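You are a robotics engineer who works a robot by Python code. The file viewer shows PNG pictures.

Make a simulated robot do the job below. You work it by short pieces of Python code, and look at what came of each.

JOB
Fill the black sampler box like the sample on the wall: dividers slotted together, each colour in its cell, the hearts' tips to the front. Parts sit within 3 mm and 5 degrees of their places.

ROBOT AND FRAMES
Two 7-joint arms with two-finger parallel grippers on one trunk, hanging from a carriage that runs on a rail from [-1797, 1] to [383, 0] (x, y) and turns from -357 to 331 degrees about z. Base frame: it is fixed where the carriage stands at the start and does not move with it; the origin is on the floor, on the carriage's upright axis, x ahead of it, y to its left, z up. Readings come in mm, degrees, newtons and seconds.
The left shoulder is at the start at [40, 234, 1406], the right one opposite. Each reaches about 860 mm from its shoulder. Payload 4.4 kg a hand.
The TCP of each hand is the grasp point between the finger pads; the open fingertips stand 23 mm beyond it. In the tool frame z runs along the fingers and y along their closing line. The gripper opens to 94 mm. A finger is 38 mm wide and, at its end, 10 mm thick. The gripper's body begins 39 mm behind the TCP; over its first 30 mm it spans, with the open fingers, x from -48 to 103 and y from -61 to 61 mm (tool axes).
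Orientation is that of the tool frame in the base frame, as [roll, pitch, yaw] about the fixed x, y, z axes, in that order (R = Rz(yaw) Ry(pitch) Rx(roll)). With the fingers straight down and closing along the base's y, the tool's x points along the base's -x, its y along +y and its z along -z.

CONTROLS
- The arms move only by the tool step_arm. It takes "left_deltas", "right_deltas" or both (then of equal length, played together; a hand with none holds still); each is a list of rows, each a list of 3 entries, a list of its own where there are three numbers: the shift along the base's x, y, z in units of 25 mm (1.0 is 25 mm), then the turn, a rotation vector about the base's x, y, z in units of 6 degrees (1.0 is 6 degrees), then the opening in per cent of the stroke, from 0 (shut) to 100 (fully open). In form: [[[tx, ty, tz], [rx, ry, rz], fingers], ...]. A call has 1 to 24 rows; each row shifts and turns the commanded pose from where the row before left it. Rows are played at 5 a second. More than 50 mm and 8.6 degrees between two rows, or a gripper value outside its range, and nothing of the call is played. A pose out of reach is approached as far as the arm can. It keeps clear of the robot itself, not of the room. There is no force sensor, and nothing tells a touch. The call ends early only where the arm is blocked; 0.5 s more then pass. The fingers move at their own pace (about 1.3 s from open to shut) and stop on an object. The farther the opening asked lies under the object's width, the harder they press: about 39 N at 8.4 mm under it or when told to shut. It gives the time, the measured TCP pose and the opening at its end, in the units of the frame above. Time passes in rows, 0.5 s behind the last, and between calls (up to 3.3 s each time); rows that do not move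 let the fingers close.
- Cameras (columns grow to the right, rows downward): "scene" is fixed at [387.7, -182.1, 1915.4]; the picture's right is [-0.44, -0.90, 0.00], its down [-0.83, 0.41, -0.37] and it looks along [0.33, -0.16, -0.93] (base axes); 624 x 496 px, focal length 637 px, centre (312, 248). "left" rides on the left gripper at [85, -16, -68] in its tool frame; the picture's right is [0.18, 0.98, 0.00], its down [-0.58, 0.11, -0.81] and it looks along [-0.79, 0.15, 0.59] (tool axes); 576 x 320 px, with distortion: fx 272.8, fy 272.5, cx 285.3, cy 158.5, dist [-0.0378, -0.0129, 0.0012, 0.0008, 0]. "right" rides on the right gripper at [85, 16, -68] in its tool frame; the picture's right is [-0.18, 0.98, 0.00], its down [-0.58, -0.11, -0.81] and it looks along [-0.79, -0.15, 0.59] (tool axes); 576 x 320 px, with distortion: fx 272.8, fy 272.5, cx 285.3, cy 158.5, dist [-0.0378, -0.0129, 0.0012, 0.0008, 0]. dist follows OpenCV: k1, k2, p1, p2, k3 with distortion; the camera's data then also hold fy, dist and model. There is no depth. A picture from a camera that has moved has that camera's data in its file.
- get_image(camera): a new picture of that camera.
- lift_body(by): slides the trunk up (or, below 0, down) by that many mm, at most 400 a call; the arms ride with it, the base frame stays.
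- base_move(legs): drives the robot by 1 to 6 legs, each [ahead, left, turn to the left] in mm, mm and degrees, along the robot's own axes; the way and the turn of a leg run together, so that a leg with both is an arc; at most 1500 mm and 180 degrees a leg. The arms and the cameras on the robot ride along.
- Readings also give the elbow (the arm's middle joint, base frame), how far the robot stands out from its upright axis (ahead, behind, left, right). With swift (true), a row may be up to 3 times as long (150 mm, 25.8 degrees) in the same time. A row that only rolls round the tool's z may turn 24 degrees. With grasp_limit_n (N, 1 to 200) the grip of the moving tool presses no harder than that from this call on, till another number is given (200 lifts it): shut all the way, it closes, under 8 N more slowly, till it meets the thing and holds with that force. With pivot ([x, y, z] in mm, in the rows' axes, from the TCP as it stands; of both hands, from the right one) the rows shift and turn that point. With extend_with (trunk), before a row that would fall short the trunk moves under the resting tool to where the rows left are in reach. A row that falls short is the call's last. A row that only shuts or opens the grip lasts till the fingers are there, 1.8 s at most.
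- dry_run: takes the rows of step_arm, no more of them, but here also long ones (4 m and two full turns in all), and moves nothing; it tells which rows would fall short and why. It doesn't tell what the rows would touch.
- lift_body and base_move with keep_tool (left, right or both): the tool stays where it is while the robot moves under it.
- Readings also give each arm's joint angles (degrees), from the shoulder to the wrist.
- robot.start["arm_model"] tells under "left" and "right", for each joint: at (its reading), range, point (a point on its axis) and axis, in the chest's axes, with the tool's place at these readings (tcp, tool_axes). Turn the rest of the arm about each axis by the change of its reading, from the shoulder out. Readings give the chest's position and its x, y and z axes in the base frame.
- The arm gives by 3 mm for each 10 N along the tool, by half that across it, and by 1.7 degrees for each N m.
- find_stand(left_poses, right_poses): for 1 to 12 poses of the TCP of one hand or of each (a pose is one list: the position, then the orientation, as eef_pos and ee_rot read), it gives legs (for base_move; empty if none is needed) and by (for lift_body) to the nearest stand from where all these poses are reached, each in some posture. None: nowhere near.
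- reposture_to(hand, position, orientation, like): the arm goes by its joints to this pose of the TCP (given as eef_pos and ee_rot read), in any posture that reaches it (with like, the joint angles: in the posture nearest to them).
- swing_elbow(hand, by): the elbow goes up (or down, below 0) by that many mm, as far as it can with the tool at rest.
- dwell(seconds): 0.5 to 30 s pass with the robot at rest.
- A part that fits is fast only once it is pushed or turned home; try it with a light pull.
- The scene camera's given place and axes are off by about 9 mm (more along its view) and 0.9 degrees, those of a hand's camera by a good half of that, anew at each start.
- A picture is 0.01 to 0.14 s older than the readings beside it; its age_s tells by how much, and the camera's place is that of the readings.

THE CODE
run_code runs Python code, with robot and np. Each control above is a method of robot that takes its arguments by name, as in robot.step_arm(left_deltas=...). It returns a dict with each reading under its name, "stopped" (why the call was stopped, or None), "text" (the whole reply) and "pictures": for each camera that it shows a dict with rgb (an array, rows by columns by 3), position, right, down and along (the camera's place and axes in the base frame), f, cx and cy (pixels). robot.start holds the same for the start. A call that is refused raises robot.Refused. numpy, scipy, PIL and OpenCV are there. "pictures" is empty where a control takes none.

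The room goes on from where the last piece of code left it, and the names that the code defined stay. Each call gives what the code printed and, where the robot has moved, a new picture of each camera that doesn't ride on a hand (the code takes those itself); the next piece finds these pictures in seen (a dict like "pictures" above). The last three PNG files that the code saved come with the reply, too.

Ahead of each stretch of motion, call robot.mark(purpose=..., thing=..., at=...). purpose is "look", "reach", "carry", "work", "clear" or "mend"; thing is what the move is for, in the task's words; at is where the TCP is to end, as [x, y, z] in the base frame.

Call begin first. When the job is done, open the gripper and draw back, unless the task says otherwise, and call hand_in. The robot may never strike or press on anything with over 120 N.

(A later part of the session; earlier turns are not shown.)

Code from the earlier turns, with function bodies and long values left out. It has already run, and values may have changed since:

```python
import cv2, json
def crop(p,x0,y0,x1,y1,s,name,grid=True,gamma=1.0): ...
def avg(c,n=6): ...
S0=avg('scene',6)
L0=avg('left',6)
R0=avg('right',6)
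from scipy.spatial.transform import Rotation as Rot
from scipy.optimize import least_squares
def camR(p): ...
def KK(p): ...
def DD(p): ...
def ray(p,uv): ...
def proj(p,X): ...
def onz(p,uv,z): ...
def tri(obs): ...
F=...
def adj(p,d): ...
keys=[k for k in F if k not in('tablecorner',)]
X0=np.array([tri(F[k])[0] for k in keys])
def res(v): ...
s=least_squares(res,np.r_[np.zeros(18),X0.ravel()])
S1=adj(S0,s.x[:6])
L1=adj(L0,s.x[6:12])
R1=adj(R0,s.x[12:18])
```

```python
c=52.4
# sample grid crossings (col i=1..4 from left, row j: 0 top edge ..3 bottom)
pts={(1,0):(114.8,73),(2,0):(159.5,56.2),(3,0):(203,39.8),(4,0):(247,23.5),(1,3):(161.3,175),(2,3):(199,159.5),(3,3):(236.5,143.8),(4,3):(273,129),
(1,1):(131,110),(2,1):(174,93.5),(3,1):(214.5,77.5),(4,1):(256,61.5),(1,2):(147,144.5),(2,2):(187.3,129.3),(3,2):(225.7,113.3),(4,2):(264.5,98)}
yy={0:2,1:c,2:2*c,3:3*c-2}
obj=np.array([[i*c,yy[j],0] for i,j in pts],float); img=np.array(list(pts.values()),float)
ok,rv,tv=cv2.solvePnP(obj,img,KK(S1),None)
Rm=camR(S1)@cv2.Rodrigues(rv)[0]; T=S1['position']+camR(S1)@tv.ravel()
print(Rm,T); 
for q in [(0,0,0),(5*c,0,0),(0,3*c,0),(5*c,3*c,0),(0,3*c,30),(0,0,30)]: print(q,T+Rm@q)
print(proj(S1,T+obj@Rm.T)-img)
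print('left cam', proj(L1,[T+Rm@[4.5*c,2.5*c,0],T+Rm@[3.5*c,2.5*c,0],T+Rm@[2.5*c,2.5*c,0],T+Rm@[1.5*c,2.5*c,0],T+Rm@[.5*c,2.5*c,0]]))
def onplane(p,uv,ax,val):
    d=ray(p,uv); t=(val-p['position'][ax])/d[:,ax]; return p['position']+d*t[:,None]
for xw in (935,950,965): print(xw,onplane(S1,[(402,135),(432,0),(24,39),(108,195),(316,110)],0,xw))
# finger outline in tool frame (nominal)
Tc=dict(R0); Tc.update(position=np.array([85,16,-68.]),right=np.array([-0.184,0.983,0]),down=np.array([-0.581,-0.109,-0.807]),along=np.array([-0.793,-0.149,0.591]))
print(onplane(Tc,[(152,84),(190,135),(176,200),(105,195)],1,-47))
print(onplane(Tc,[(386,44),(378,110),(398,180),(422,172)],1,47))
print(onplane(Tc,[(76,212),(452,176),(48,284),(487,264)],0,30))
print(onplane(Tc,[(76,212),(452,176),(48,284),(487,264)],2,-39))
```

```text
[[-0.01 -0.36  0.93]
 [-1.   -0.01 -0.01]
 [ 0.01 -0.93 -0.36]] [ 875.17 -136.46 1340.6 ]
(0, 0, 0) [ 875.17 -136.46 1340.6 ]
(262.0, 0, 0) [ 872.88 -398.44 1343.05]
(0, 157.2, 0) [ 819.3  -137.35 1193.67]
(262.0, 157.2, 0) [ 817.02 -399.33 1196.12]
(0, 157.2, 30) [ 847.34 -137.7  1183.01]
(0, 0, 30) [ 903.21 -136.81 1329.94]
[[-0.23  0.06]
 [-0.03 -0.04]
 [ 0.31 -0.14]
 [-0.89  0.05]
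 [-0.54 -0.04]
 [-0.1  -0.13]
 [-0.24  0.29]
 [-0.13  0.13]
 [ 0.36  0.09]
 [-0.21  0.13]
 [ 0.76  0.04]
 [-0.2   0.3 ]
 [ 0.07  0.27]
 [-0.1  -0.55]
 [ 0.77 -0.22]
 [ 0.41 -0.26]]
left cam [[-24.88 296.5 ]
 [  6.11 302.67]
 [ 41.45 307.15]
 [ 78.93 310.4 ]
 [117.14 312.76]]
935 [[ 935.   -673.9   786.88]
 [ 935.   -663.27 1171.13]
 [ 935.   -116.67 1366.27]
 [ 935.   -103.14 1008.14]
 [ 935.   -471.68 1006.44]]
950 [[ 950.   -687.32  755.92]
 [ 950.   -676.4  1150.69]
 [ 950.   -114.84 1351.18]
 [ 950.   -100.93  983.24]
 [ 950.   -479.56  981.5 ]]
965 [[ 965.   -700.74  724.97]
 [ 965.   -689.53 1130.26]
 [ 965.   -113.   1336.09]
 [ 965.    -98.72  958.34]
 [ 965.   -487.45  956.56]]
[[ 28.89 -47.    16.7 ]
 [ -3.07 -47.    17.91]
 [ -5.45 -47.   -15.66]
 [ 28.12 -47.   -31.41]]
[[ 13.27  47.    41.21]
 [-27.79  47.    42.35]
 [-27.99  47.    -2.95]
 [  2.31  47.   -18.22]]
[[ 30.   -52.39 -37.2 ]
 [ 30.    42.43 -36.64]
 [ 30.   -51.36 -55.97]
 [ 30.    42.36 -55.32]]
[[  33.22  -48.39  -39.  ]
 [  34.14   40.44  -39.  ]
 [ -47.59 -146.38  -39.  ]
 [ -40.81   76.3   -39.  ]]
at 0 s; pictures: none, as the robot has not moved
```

```python
AM=robot.start['arm_model']
def fk(q,side='right',base=(0,0,0,1405.3)):
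    m=AM[side]; R=np.eye(3); t=np.zeros(3); pts=[];axs=[]
    for i in range(7):
        a=np.array(m['axis'][i]); a=a/np.linalg.norm(a); p=np.array(m['point'][i])
        pts.append(R@p+t); axs.append(R@a)
        Ri=Rot.from_rotvec(a*np.radians(q[i]-m['at'][i])).as_matrix()
        t=R@(p-Ri@p)+t; R=R@Ri
    tcp=R@np.array(m['tcp'])+t; Rt=R@np.array(m['tool_axes']).T
    B=Rot.from_euler('z',base[2],degrees=True).as_matrix(); o=np.array([base[0],base[1],base[3]])
    return B@tcp+o,B@Rt,np.array(pts)@B.T+o,np.array(axs)@B.T
def Rdown(yaw): return Rot.from_euler('xyz',[180,0,yaw],degrees=True).as_matrix()
lim=np.array(AM['right']['range'])
def track(q,p,R,base,n=25):
    q=np.array(q,float); p0,Rs,_,_=fk(q,base=base); rv=Rot.from_matrix(R@Rs.T).as_rotvec()
    for k in list(range(1,n+1))+[n]*3:
        pt=p0+(np.array(p)-p0)*k/n; Rt=Rot.from_rotvec(rv*k/n).as_matrix()@Rs
        for it in range(2):
            pc,Rc,P,A=fk(q,base=base)
            J=np.vstack([np.cross(A,pc-P).T/300,A.T]); e=np.r_[(pt-pc)/300,Rot.from_matrix(Rt@Rc.T).as_rotvec()]
            q=np.clip(q+np.degrees(J.T@np.linalg.solve(J@J.T+1e-4*np.eye(6),e)),lim[:,0],lim[:,1])
    pc,Rc,P,A=fk(q,base=base)
    return q,np.linalg.norm(pc-p),P
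q0=AM['right']['at']
for base in [(280,0,30,1305),(300,0,25,1305),(330,0,30,1255),(260,0,40,1305),(280,0,30,1405)]:
    print(base,'hand',fk(q0,base=base)[0],'elbow',fk(q0,base=base)[2][3],'left',fk(AM['left']['at'],'left',base)[0]); q=q0
    for p,yaw in [((750,-100,1000),90),((900,-210,880),90),((690,-210,890),90),((820,-130,880),90),((690,-130,890),180),((620,-570,870),150),((630,-105,890),180),((890,-570,870),150),((740,-310,890),180)]:
        q,e,P=track(q,p,Rdown(yaw),base); print('  ',p,yaw,q.round(0),round(e,1),P[3].round(0))
```

```text
(280, 0, 30, 1305) hand [ 784.1  -117.72  992.8 ] elbow [ 659.   -417.65 1119.1 ] left [ 665.11  230.77 1097.  ]
   (750, -100, 1000) 90 [   8.   44.  -13.  129. -128.  115.  -21.] 1.4 [ 618. -373. 1039.]
   (900, -210, 880) 90 [   8.   49.  -11.   91. -131.   90.  -52.] 0.0 [ 628. -391. 1061.]
   (690, -210, 890) 90 [ -28.   51.    0.  129. -137.   89.  -31.] 0.0 [ 504. -477. 1082.]
   (820, -130, 880) 90 [   5.   43.  -15.  106. -137.   96.  -38.] 0.0 [ 602. -374. 1030.]
   (690, -130, 890) 180 [  -0.   60.  -35.  128. -135.   85. -100.] 0.0 [ 610. -443. 1101.]
   (620, -570, 870) 150 [  13.  103. -105.   98. -163.   -5.  -50.] 0.0 [ 601. -515. 1354.]
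   (630, -105, 890) 180 [  13.   61.  -58.  135. -140.   84.  -84.] 0.0 [ 643. -426. 1111.]
   (890, -570, 870) 150 [   9.   81.  -54.   51.  -66.   51. -163.] 0.0 [ 642. -485. 1227.]
   (740, -310, 890) 180 [   3.   93.  -55.  118. -118.   44. -112.] 0.0 [ 635. -499. 1297.]
(300, 0, 25, 1305) hand [ 791.92 -161.21  992.8 ] elbow [ 641.16 -449.1  1119.1 ] left [ 703.76  196.33 1097.  ]
   (750, -100, 1000) 90 [  14.   43.  -22.  129. -129.  115.  -19.] 1.9 [ 628. -377. 1038.]
   (900, -210, 880) 90 [  15.   48.  -21.   92. -131.   90.  -50.] 0.0 [ 635. -400. 1061.]
   (690, -210, 890) 90 [ -19.   56.  -13.  129. -137.   87.  -27.] 0.0 [ 526. -490. 1090.]
   (820, -130, 880) 90 [  11.   42.  -24.  106. -137.   96.  -36.] 0.0 [ 612. -382. 1030.]
   (690, -130, 890) 180 [   9.   57.  -45.  128. -136.   87. -100.] 0.0 [ 615. -446. 1090.]
   (620, -570, 870) 150 [ -11.  103.  -80.  100. -152.   -3.  -61.] 0.0 [ 606. -526. 1356.]
   (630, -105, 890) 180 [  11.   54.  -55.  134. -142.   91.  -89.] 0.0 [ 615. -431. 1074.]
   (890, -570, 870) 150 [   9.   78.  -42.   55.  -81.   56. -157.] 0.0 [ 623. -507. 1210.]
   (740, -310, 890) 180 [   0.   87.  -47.  119. -120.   52. -115.] 0.0 [ 613. -524. 1263.]
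(330, 0, 30, 1255) hand [ 834.1  -117.72  942.8 ] elbow [ 709.   -417.65 1069.1 ] left [ 715.11  230.77 1047.  ]
   (750, -100, 1000) 90 [  13.   53.  -19.  141. -116.  115.   -4.] 0.8 [ 699. -397. 1035.]
   (900, -210, 880) 90 [   2.   61.  -13.  107. -121.   88.  -39.] 0.0 [ 674. -445. 1067.]
   (690, -210, 890) 90 [ -39.   66.    1.  142. -134.   83.  -14.] 0.0 [ 590. -515. 1115.]
   (820, -130, 880) 90 [   3.   53.  -19.  121. -129.   97.  -24.] 0.0 [ 664. -417. 1024.]
   (690, -130, 890) 180 [   2.   65.  -40.  141. -134.   89.  -89.] 0.0 [ 673. -455. 1080.]
   (620, -570, 870) 150 [  24.  112. -117.  107. -164.   -3.  -56.] 0.0 [ 608. -522. 1355.]
   (630, -105, 890) 180 [  31.   64.  -80.  144. -140.   87.  -68.] 19.4 [ 732. -413. 1095.]
   (890, -570, 870) 150 [  31.   96.  -86.   72.  -59.   42. -159.] 0.0 [ 667. -510. 1264.]
   (740, -310, 890) 180 [  26.  101.  -79.  131. -123.   45. -105.] 0.0 [ 658. -513. 1295.]
(260, 0, 40, 1305) hand [776.88 -28.4  992.8 ] elbow [ 705.77 -345.49 1119.1 ] left [ 599.19  294.14 1097.  ]
   (750, -100, 1000) 90 [ -10.   48.    7.  132. -126.  112.  -22.] 0.0 [ 613. -377. 1056.]
   (900, -210, 880) 90 [  -9.   51.    8.   92. -128.   88.  -53.] 0.0 [ 625. -384. 1071.]
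   (690, -210, 890) 90 [ -43.   40.   20.  129. -137.   89.  -38.] 0.0 [ 473. -453. 1080.]
   (820, -130, 880) 90 [ -11.   45.    3.  108. -136.   95.  -39.] 0.0 [ 596. -368. 1038.]
   (690, -130, 890) 180 [ -25.   64.  -12.  130. -134.   79.  -99.] 0.0 [ 620. -438. 1136.]
   (620, -570, 870) 150 [ -66.   24.   57.   93. -114.   70. -162.] 0.3 [ 331. -480. 1155.]
   (630, -105, 890) 180 [ -29.   27.    3.  137. -154.  104. -122.] 0.0 [ 448. -371.  999.]
   (890, -570, 870) 150 [ -24.   56.   41.   45. -121.   77. -170.] 0.0 [ 604. -437. 1119.]
   (740, -310, 890) 180 [ -45.   36.   36.  117. -131.   88. -149.] 0.0 [ 449. -456. 1082.]
(280, 0, 30, 1405) hand [ 784.1  -117.72 1092.8 ] elbow [ 659.   -417.65 1219.1 ] left [ 665.11  230.77 1197.  ]
   (750, -100, 1000) 90 [  -2.   34.  -10.  119. -145.  107.  -35.] 0.0 [ 552. -351. 1091.]
   (900, -210, 880) 90 [   8.   38.   -9.   75. -141.   82.  -62.] 0.0 [ 609. -340. 1113.]
   (690, -210, 890) 90 [ -26.   37.   -3.  113. -148.   82.  -44.] 0.0 [ 456. -428. 1121.]
   (820, -130, 880) 90 [   2.   32.  -12.   92. -148.   87.  -49.] 0.0 [ 564. -329. 1085.]
   (690, -130, 890) 180 [  -5.   50.  -36.  113. -144.   77. -109.] 0.0 [ 573. -419. 1149.]
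   (620, -570, 870) 150 [  -7.   87.  -88.   82. -135.   -6.  -75.] 0.0 [ 614. -508. 1353.]
   (630, -105, 890) 180 [ -22.   19.   -9.  119. -164.   93. -134.] 5.8 [ 400. -337. 1064.]
   (890, -570, 870) 150 [  18.   52.   11.   13. -129.   63. -172.] 5.4 [ 668. -394. 1202.]
   (740, -310, 890) 180 [ -30.   44.    7.  103. -136.   75. -146.] 0.0 [ 473. -465. 1160.]
at 0 s; pictures: none, as the robot has not moved
```

```python
LOG=[]
def show(r):
    global last
    last=r
    print({k:r[k] for k in ['t','right_eef_pos','right_ee_rot','right_opening','right_joint angles','right_elbow','robot x, y, heading','chest position','stands out','stopped'] if k in r})
def snap(tag,n=4,cam='right'):
    rs=[robot.get_image(camera=cam) for _ in range(n)]
    ps=[r['pictures'][cam] for r in rs]
    p=dict(ps[-1]); p['rgb']=np.mean([q['rgb'].astype(float) for q in ps],0).round().astype(np.uint8)
    p['read']={k:v for k,v in rs[-1].items() if k not in('pictures','text')}
    p['last']={k:v for k,v in last.items() if k not in('pictures','text')}
    V[tag]=p; return p
V={}
robot.mark(purpose='reach',thing='long divider',at=[744,-118,954])
show(robot.lift_body(by=-140))
show(robot.base_move(legs=[[0,0,30]]))
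p=snap('a'); print(p['read'],p['position'])
crop(p,0,0,576,320,2.5,'a.png',gamma=0.7)
```

```text
{'t': 2.3, 'right_eef_pos': [377.8, -353.9, 954.1], 'right_ee_rot': [179.9, 0.0, 179.9], 'right_opening': 94.1, 'right_joint angles': [15.0, 59.8, -26.2, 123.6, -119.1, 99.0, -137.8], 'right_elbow': [118.3, -548.0, 1081.3], 'robot x, y, heading': [-1.3, 0.5, -0.1], 'chest position': [0.2, -0.7, 1266.6], 'stands out': [497.0, 94.0, 388.0, 635.0], 'stopped': None}
{'t': 4.3, 'right_eef_pos': [504.8, -119.5, 952.6], 'right_ee_rot': [-180.0, -0.1, -150.2], 'right_opening': 94.1, 'right_joint angles': [15.1, 59.7, -26.2, 123.5, -119.1, 99.0, -137.9], 'right_elbow': [375.7, -420.0, 1081.0], 'robot x, y, heading': [-0.1, -0.5, 29.7], 'chest position': [0.2, -0.9, 1266.6], 'stands out': [497.0, 94.0, 388.0, 635.0], 'stopped': None}
{'stopped': None, 'taken': ''} [ 421.4 -148.9 1022.6]
at 4 s; pictures: scene, a.png
```

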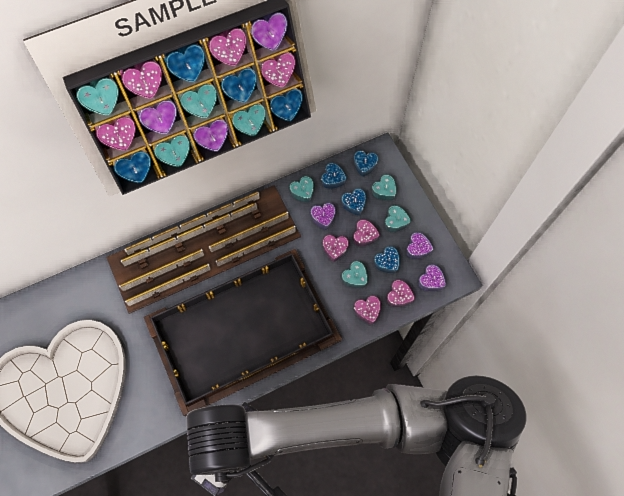

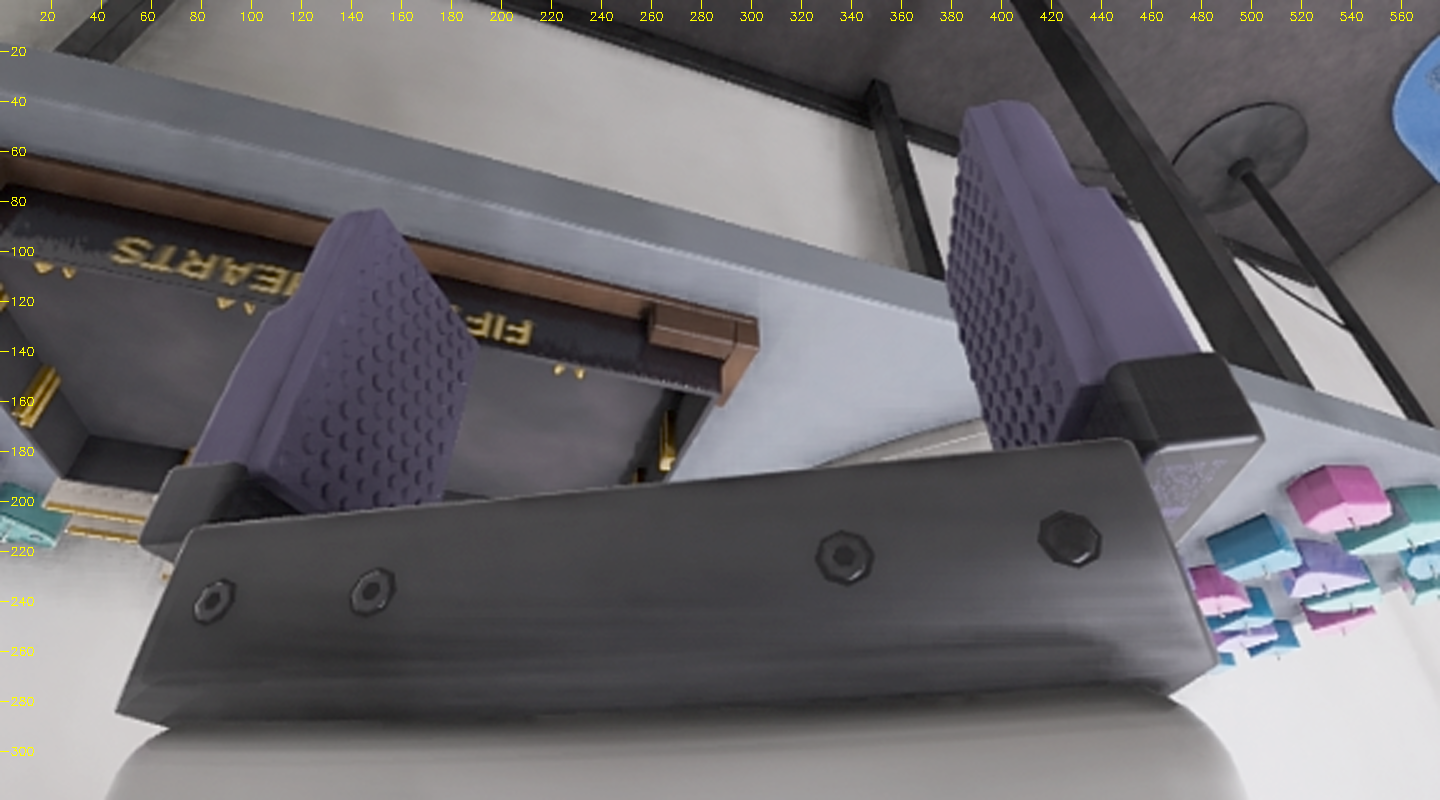

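```python
print(last['text'])
p=snap('la',cam='left'); crop(p,0,0,576,320,2.5,'a.png',gamma=0.7)
print(onz(V['a'],[(495,65)],0), onz(V['a'],[(350,50),(200,3)],0))
```

```text
t: 4.3
left_eef_pos: [385.9, 229.6, 1056.6]
left_ee_rot: [-180.0, 0.1, -150.2]
left_opening: 94.0
left_joint angles: [85.0, 19.6, -91.8, 106.6, 84.4, -88.0, 87.2]
left_elbow: [183.5, 487.3, 1231.7]
right_eef_pos: [504.8, -119.5, 952.6]
right_ee_rot: [-180.0, -0.1, -150.2]
right_opening: 94.1
right_joint angles: [15.1, 59.7, -26.2, 123.5, -119.1, 99.0, -137.9]
right_elbow: [375.7, -420.0, 1081.0]
trunk travel left (down, up): [-563.0, 207.0]
robot x, y, heading: [-0.1, -0.5, 29.7]
stands out: [497.0, 94.0, 388.0, 635.0]
chest position: [0.2, -0.9, 1266.6]
chest axes: [[0.8677, 0.4971, -0.0001], [-0.4971, 0.8677, -0.0002], [0.0, 0.0002, 1.0]]
[[773.23 951.37   0.  ]] [[ 935.28  310.4     0.  ]
 [ 944.07 -295.69    0.  ]]
at 4 s; pictures: a.png
```

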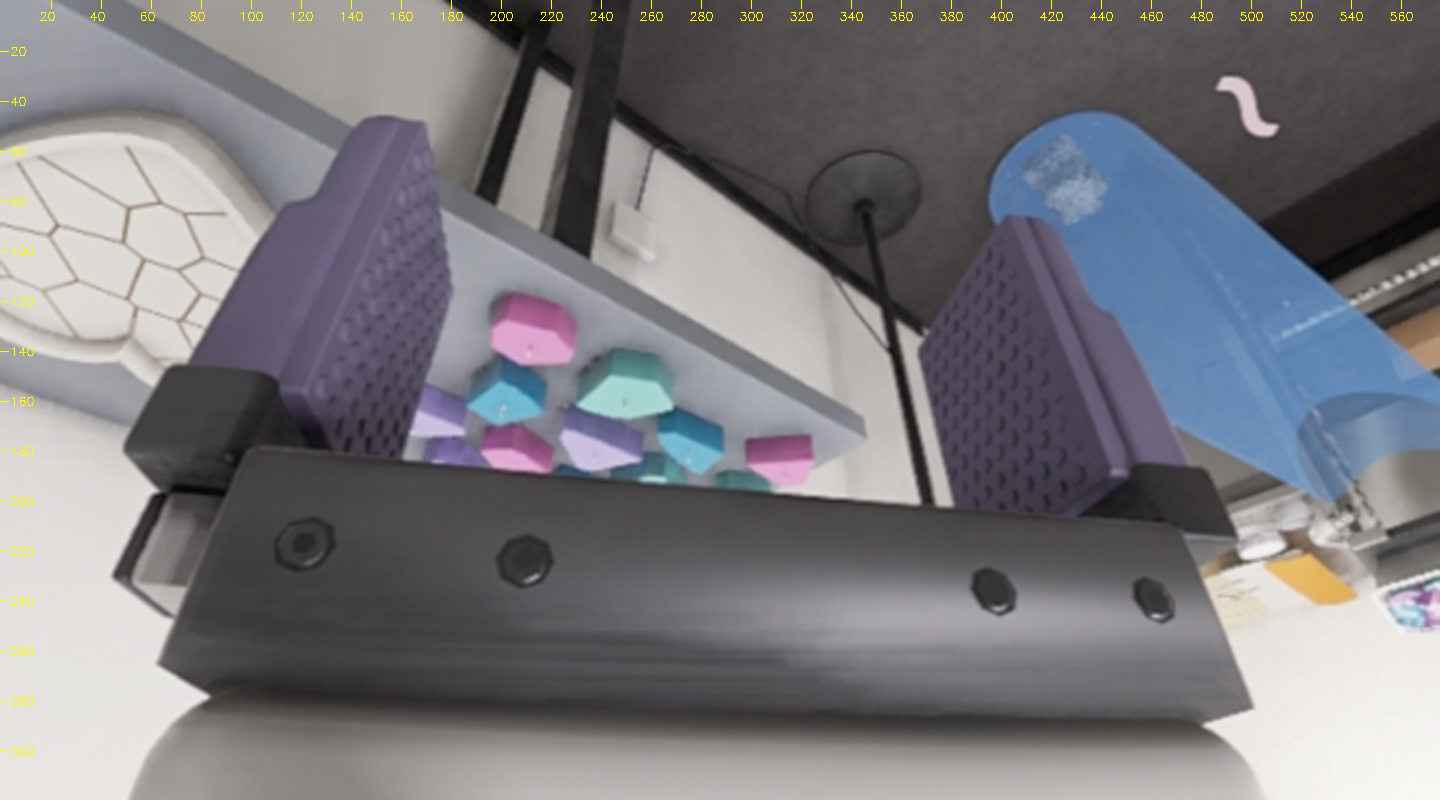

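```python
show(robot.base_move(legs=[[204.1,-116.4,0]]))
p=snap('b'); print(p['position'])
crop(p,0,0,576,320,2.5,'a.png',gamma=0.7)
```

```text
{'t': 6.3, 'right_eef_pos': [738.2, -118.4, 953.9], 'right_ee_rot': [-180.0, -0.1, -150.1], 'right_opening': 94.1, 'right_joint angles': [15.0, 59.7, -26.2, 123.5, -119.1, 99.0, -137.9], 'right_elbow': [611.7, -418.1, 1081.4], 'robot x, y, heading': [233.4, -2.9, 29.8], 'chest position': [233.2, -0.4, 1266.5], 'stands out': [497.0, 94.0, 388.0, 635.0], 'stopped': None}
[ 654.  -146.8 1023.2]
at 6 s; pictures: scene, a.png
```

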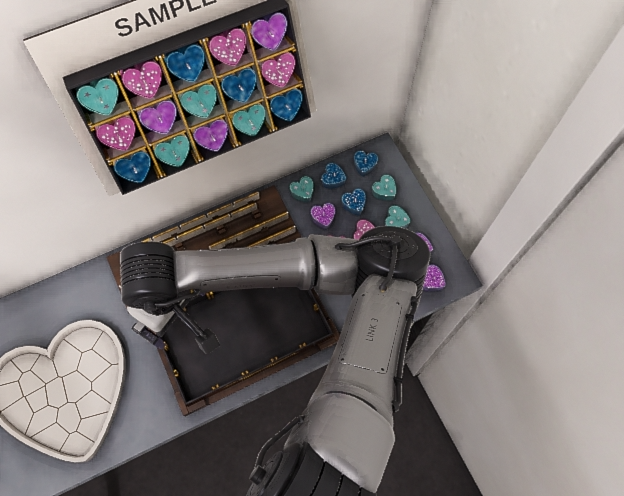

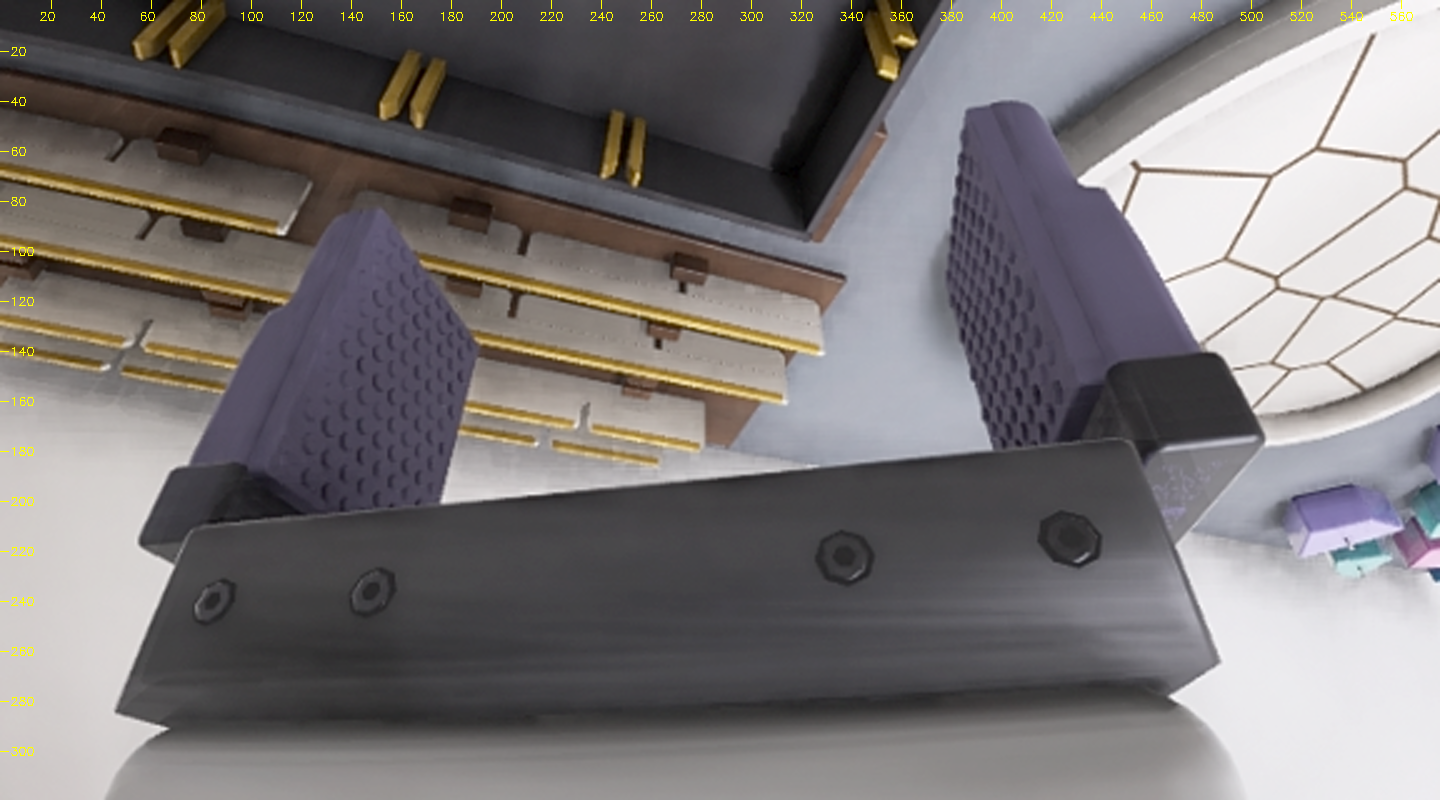

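```python
CP=np.array([738.4,-118.6,953.6]); CR=Rdown(209.9); CG=100.
def path_rows(wps,vmax=40.,wmax=8.0):
    """wps: list of (pos,R,grip,[n]) ; straight segments"""
    p,R,g=CP.copy(),CR.copy(),CG; rows=[]
    for w in wps:
        p1=np.array(w[0],float); R1=Rdown(w[1]) if np.isscalar(w[1]) else w[1]; g1=g if w[2] is None else w[2]
        rv=np.degrees(Rot.from_matrix(R1@R.T).as_rotvec()); d=p1-p
        n=max(1,int(np.ceil(max(np.linalg.norm(d)/vmax,np.linalg.norm(rv)/wmax)-1e-9)))
        if len(w)>3: n=max(n,w[3])
        for k in range(n): rows.append([list(map(float,d/n/25)),list(map(float,rv/n/6)),float(g1)])
        p,R,g=p1,R1,g1
    return rows,p,R,g
def play(rows,**kw):
    global CP,CR,CG,last
    for i in range(0,len(rows),24):
        part=rows[i:i+24]
        r=robot.step_arm(right_deltas=part,**kw); last=r
        for t,w,g in part:
            CP=CP+25*np.array(t); CR=Rot.from_rotvec(np.radians(6*np.array(w))).as_matrix()@CR; CG=g
        Rm=Rot.from_euler('xyz',r['right_ee_rot'],degrees=True).as_matrix()
        ep=np.array(r['right_eef_pos'])-CP; er=np.degrees(Rot.from_matrix(Rm@CR.T).as_rotvec())
        LOG.append((CP.copy(),CR.copy(),ep,er,r['right_opening']))
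        print('t',r['t'],'cmd',CP.round(1),'err',ep.round(1),er.round(2),'open',r['right_opening'],'q',r['right_joint angles'],'elb',r['right_elbow'],'chest z',r['chest position'][2],'stop',r['stopped'])
        if r['stopped']: print(r['text']); raise RuntimeError('stopped')
    return r
def go(*wps,vmax=40.,wmax=8.0,**kw):
    rows,_,_,_=path_rows(wps,vmax,wmax); return play(rows,**kw)
def dry(*wps):
    rows,_,_,_=path_rows(wps,150,40); print(robot.dry_run(right_deltas=rows)['text'])
_snap=snap
def snap(tag,n=4,cam='right'):
    p=_snap(tag,n,cam); p['CP']=CP.copy(); p['CR']=CR.copy(); p['open']=last['right_opening']; return p
V['b'].update(CP=CP.copy(),CR=CR.copy(),open=94.1)
dry(((770,-130,945),150,100),((825,-80,935),90,100),((895,-205,885),90,100))
robot.mark(purpose='reach',thing='long divider',at=[825,-80,935])
go(((770,-130,945),150,100))
p=snap('c'); print(p['position']); crop(p,0,0,576,320,2.5,'a.png',gamma=0.7)
```

```text
every row is in reach
t 8.3 cmd [ 770. -130.  945.] err [ 0.3  0.4 -1.5] [-0.05 -0.09 -0.2 ] open 94.1 q [13.3, 56.4, -20.7, 117.2, -121.4, 100.5, -85.5] elb [603.7, -409.7, 1063.2] chest z 1266.4 stop None
[ 703.4  -73.4 1012.1]
at 8 s; pictures: scene, a.png
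```

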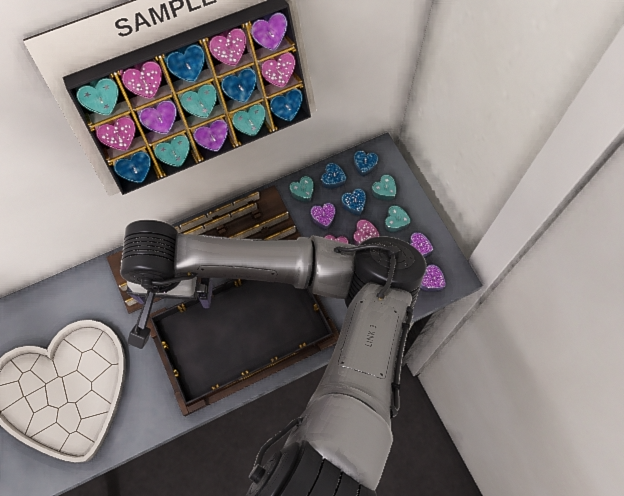

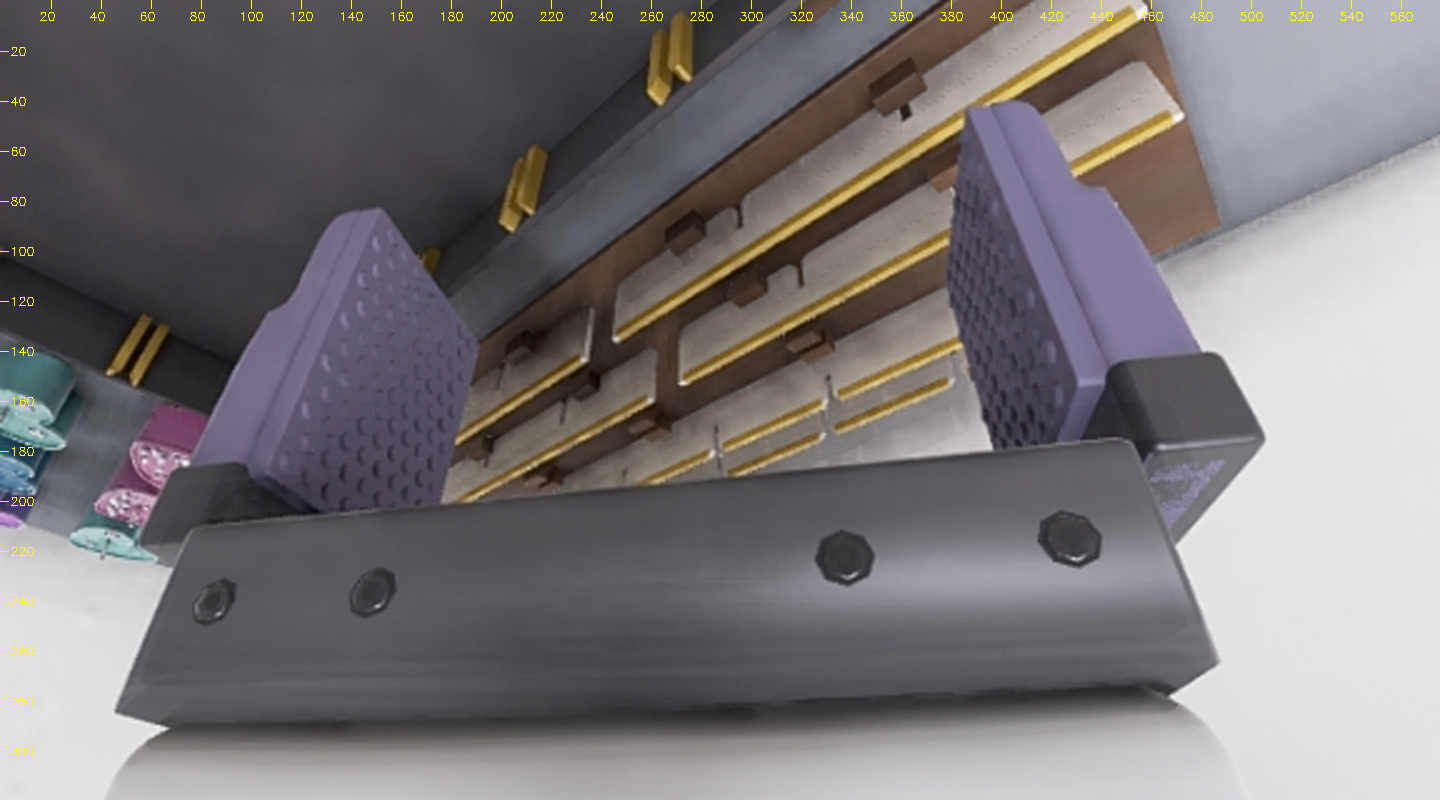

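```python
go(((830,-90,935),90,12))
p=snap('d'); print(p['position']); crop(p,0,0,576,320,2.5,'a.png',gamma=0.7)
```

```text
t 10.4 cmd [830. -90. 935.] err [-1.5 -1.3 -1.1] [ 0.2  0.2 -0.2] open 11.6 q [26.0, 49.3, -28.0, 103.5, -124.2, 101.7, -30.8] elb [640.0, -352.8, 1046.0] chest z 1264.5 stop None
[ 844.2   -5.1 1002.9]
at 10 s; pictures: scene, a.png
```

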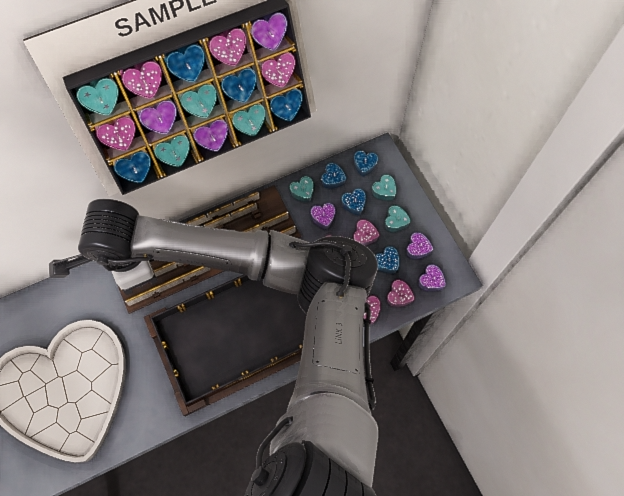

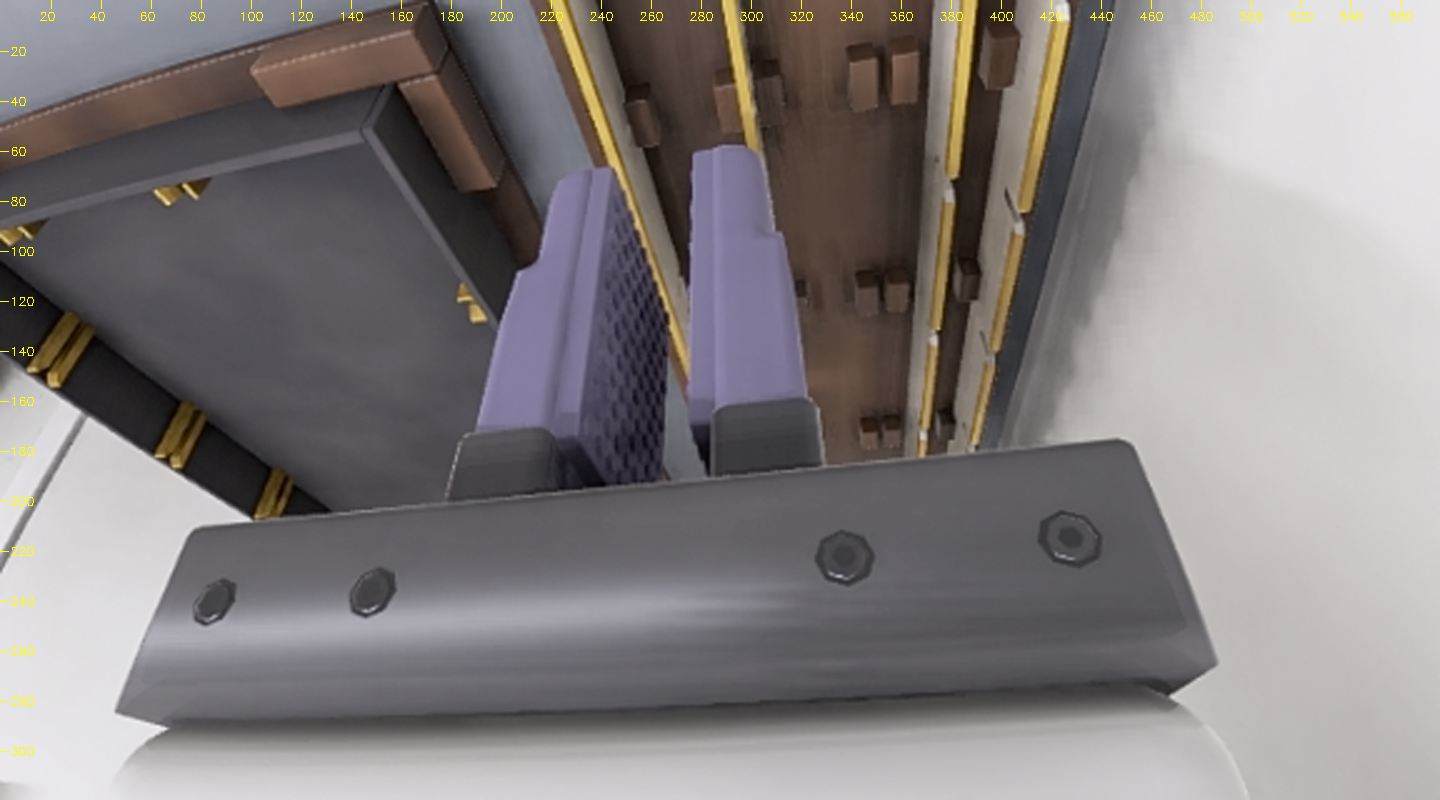

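```python
crop(V['d'],300,0,470,190,7,'a.png',gamma=0.7)
crop(V['d'],0,0,220,215,6,'b.png',gamma=0.7)
crop(V['d'],170,0,340,200,7,'c.png',gamma=0.7)
```

```text
at 10 s; pictures: a.png, b.png, c.png
```

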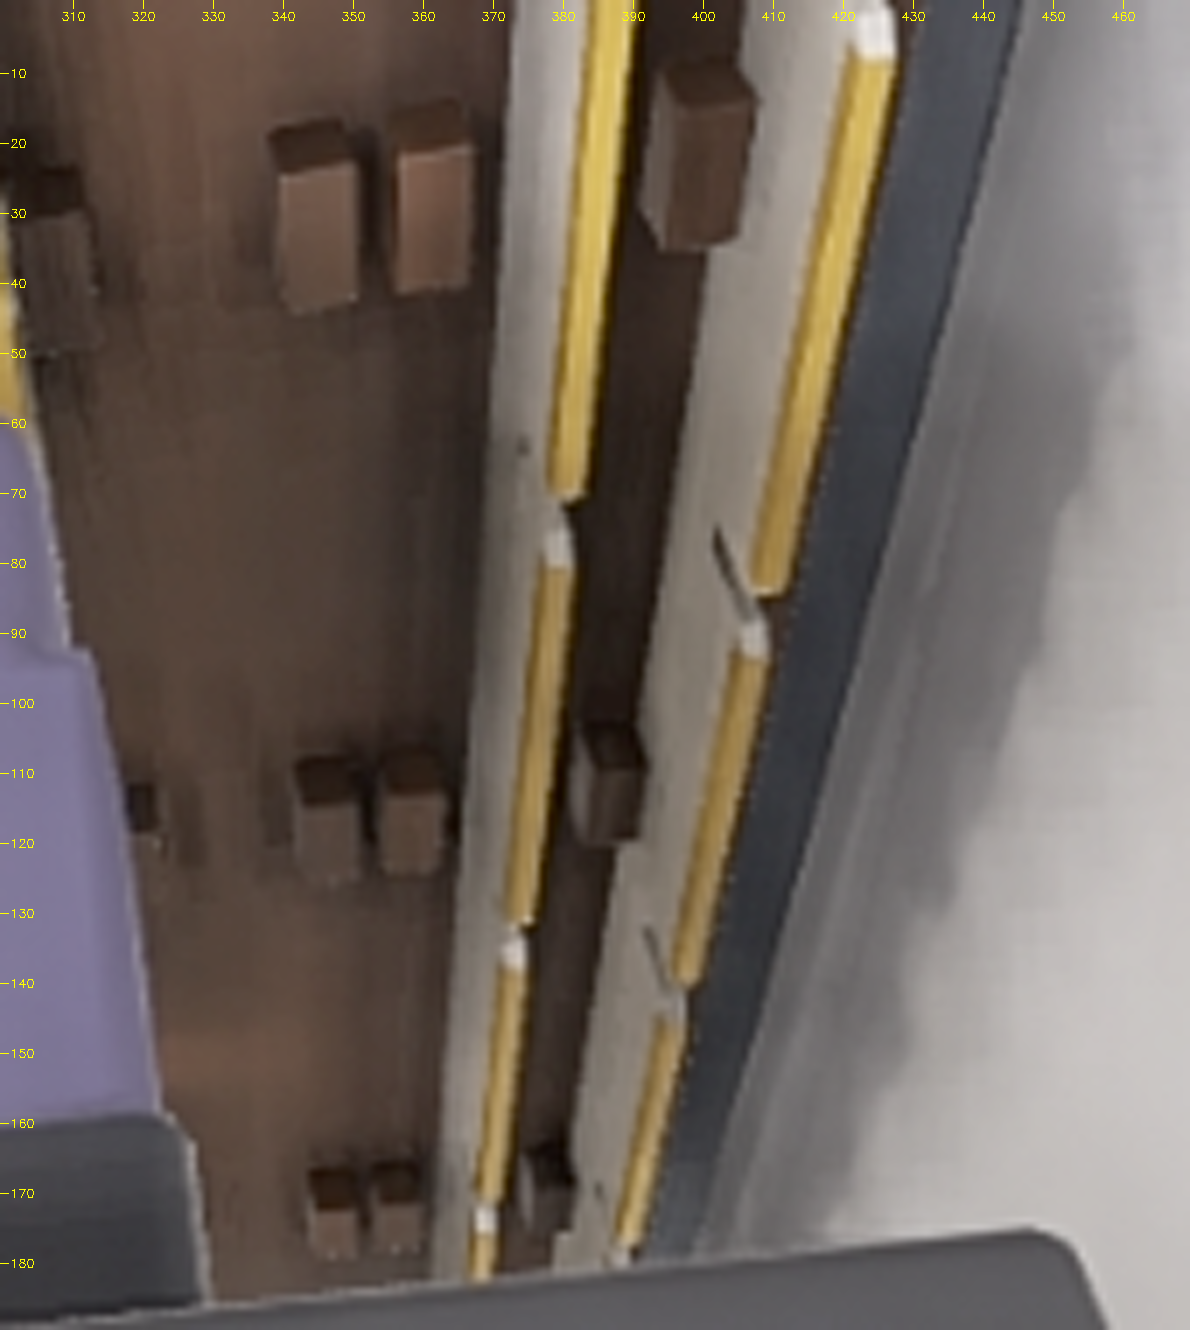

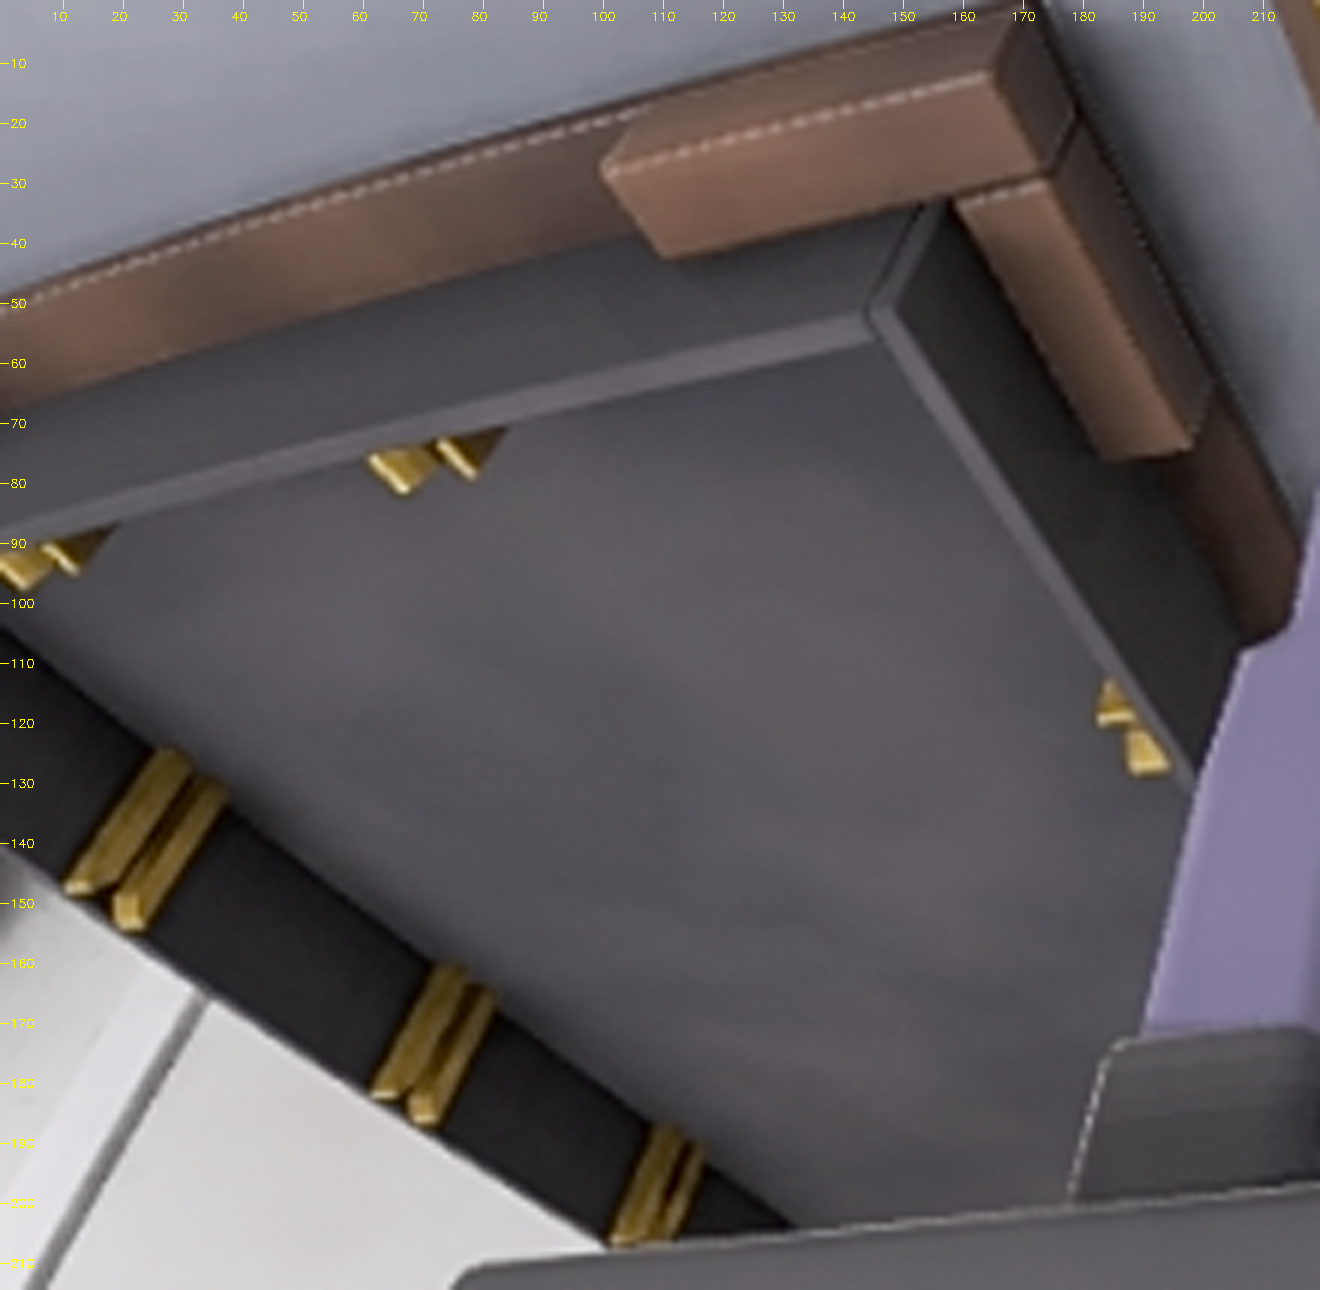

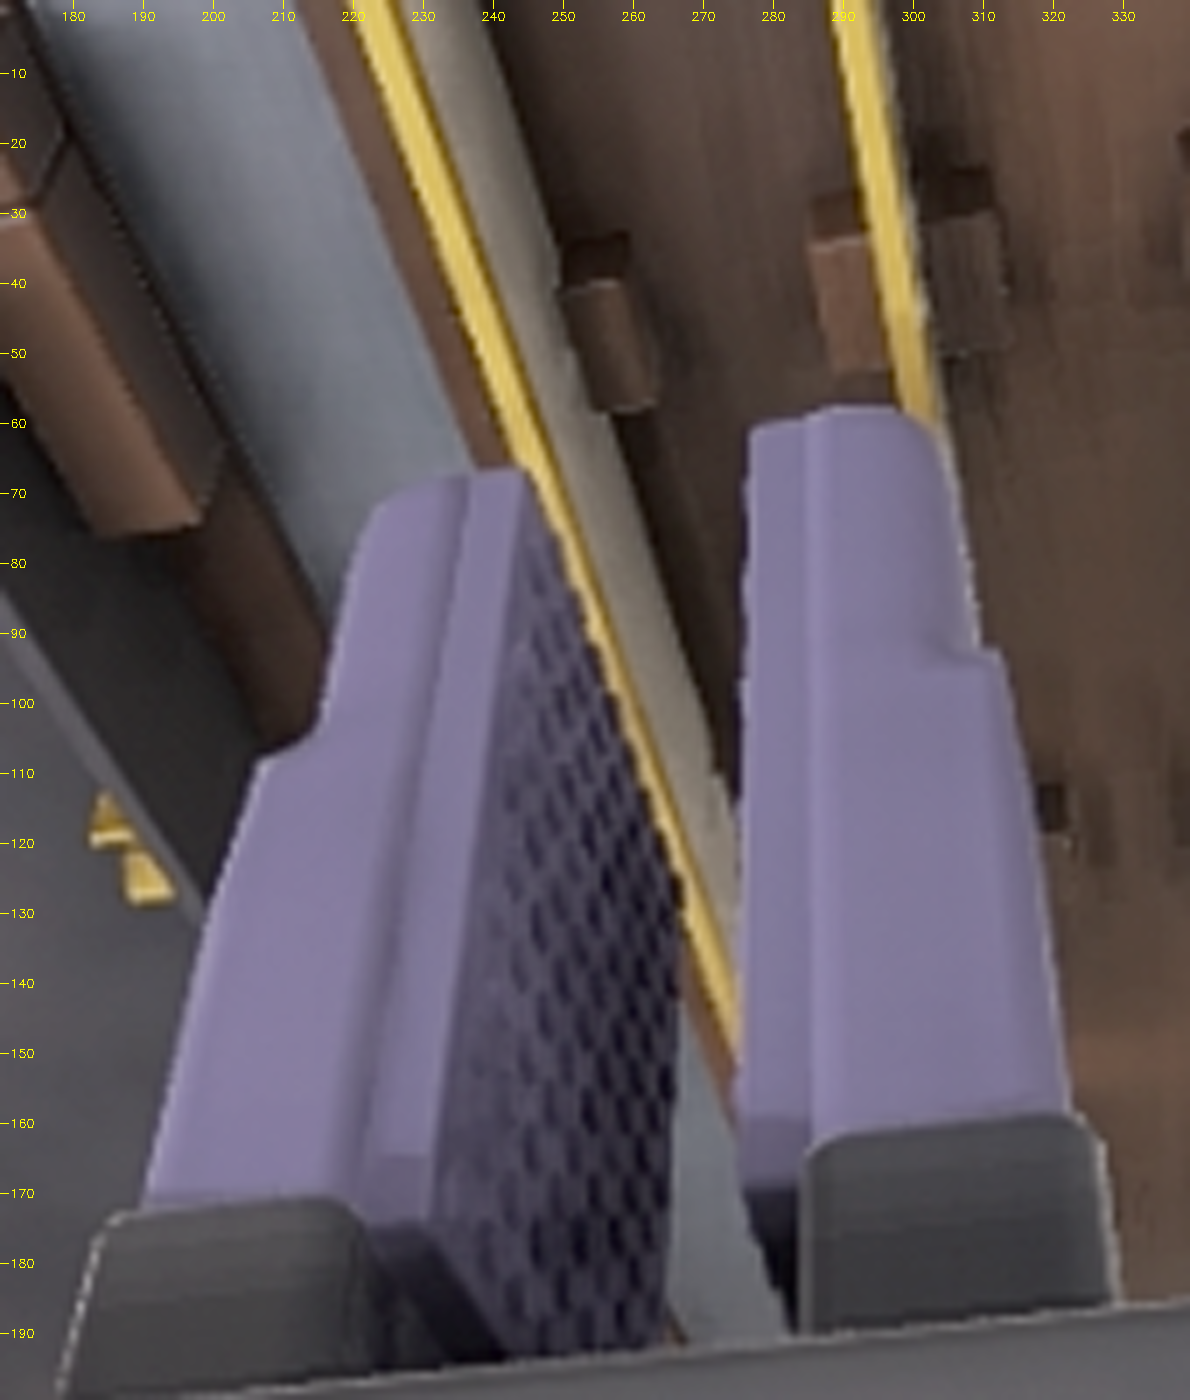

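```python
crop(V['b'],0,0,200,170,7,'a.png',gamma=0.7)
crop(V['b'],180,0,385,195,7,'b.png',gamma=0.7)
crop(V['c'],175,0,395,205,6,'c.png',gamma=0.7)
```

```text
at 10 s; pictures: a.png, b.png, c.png
```

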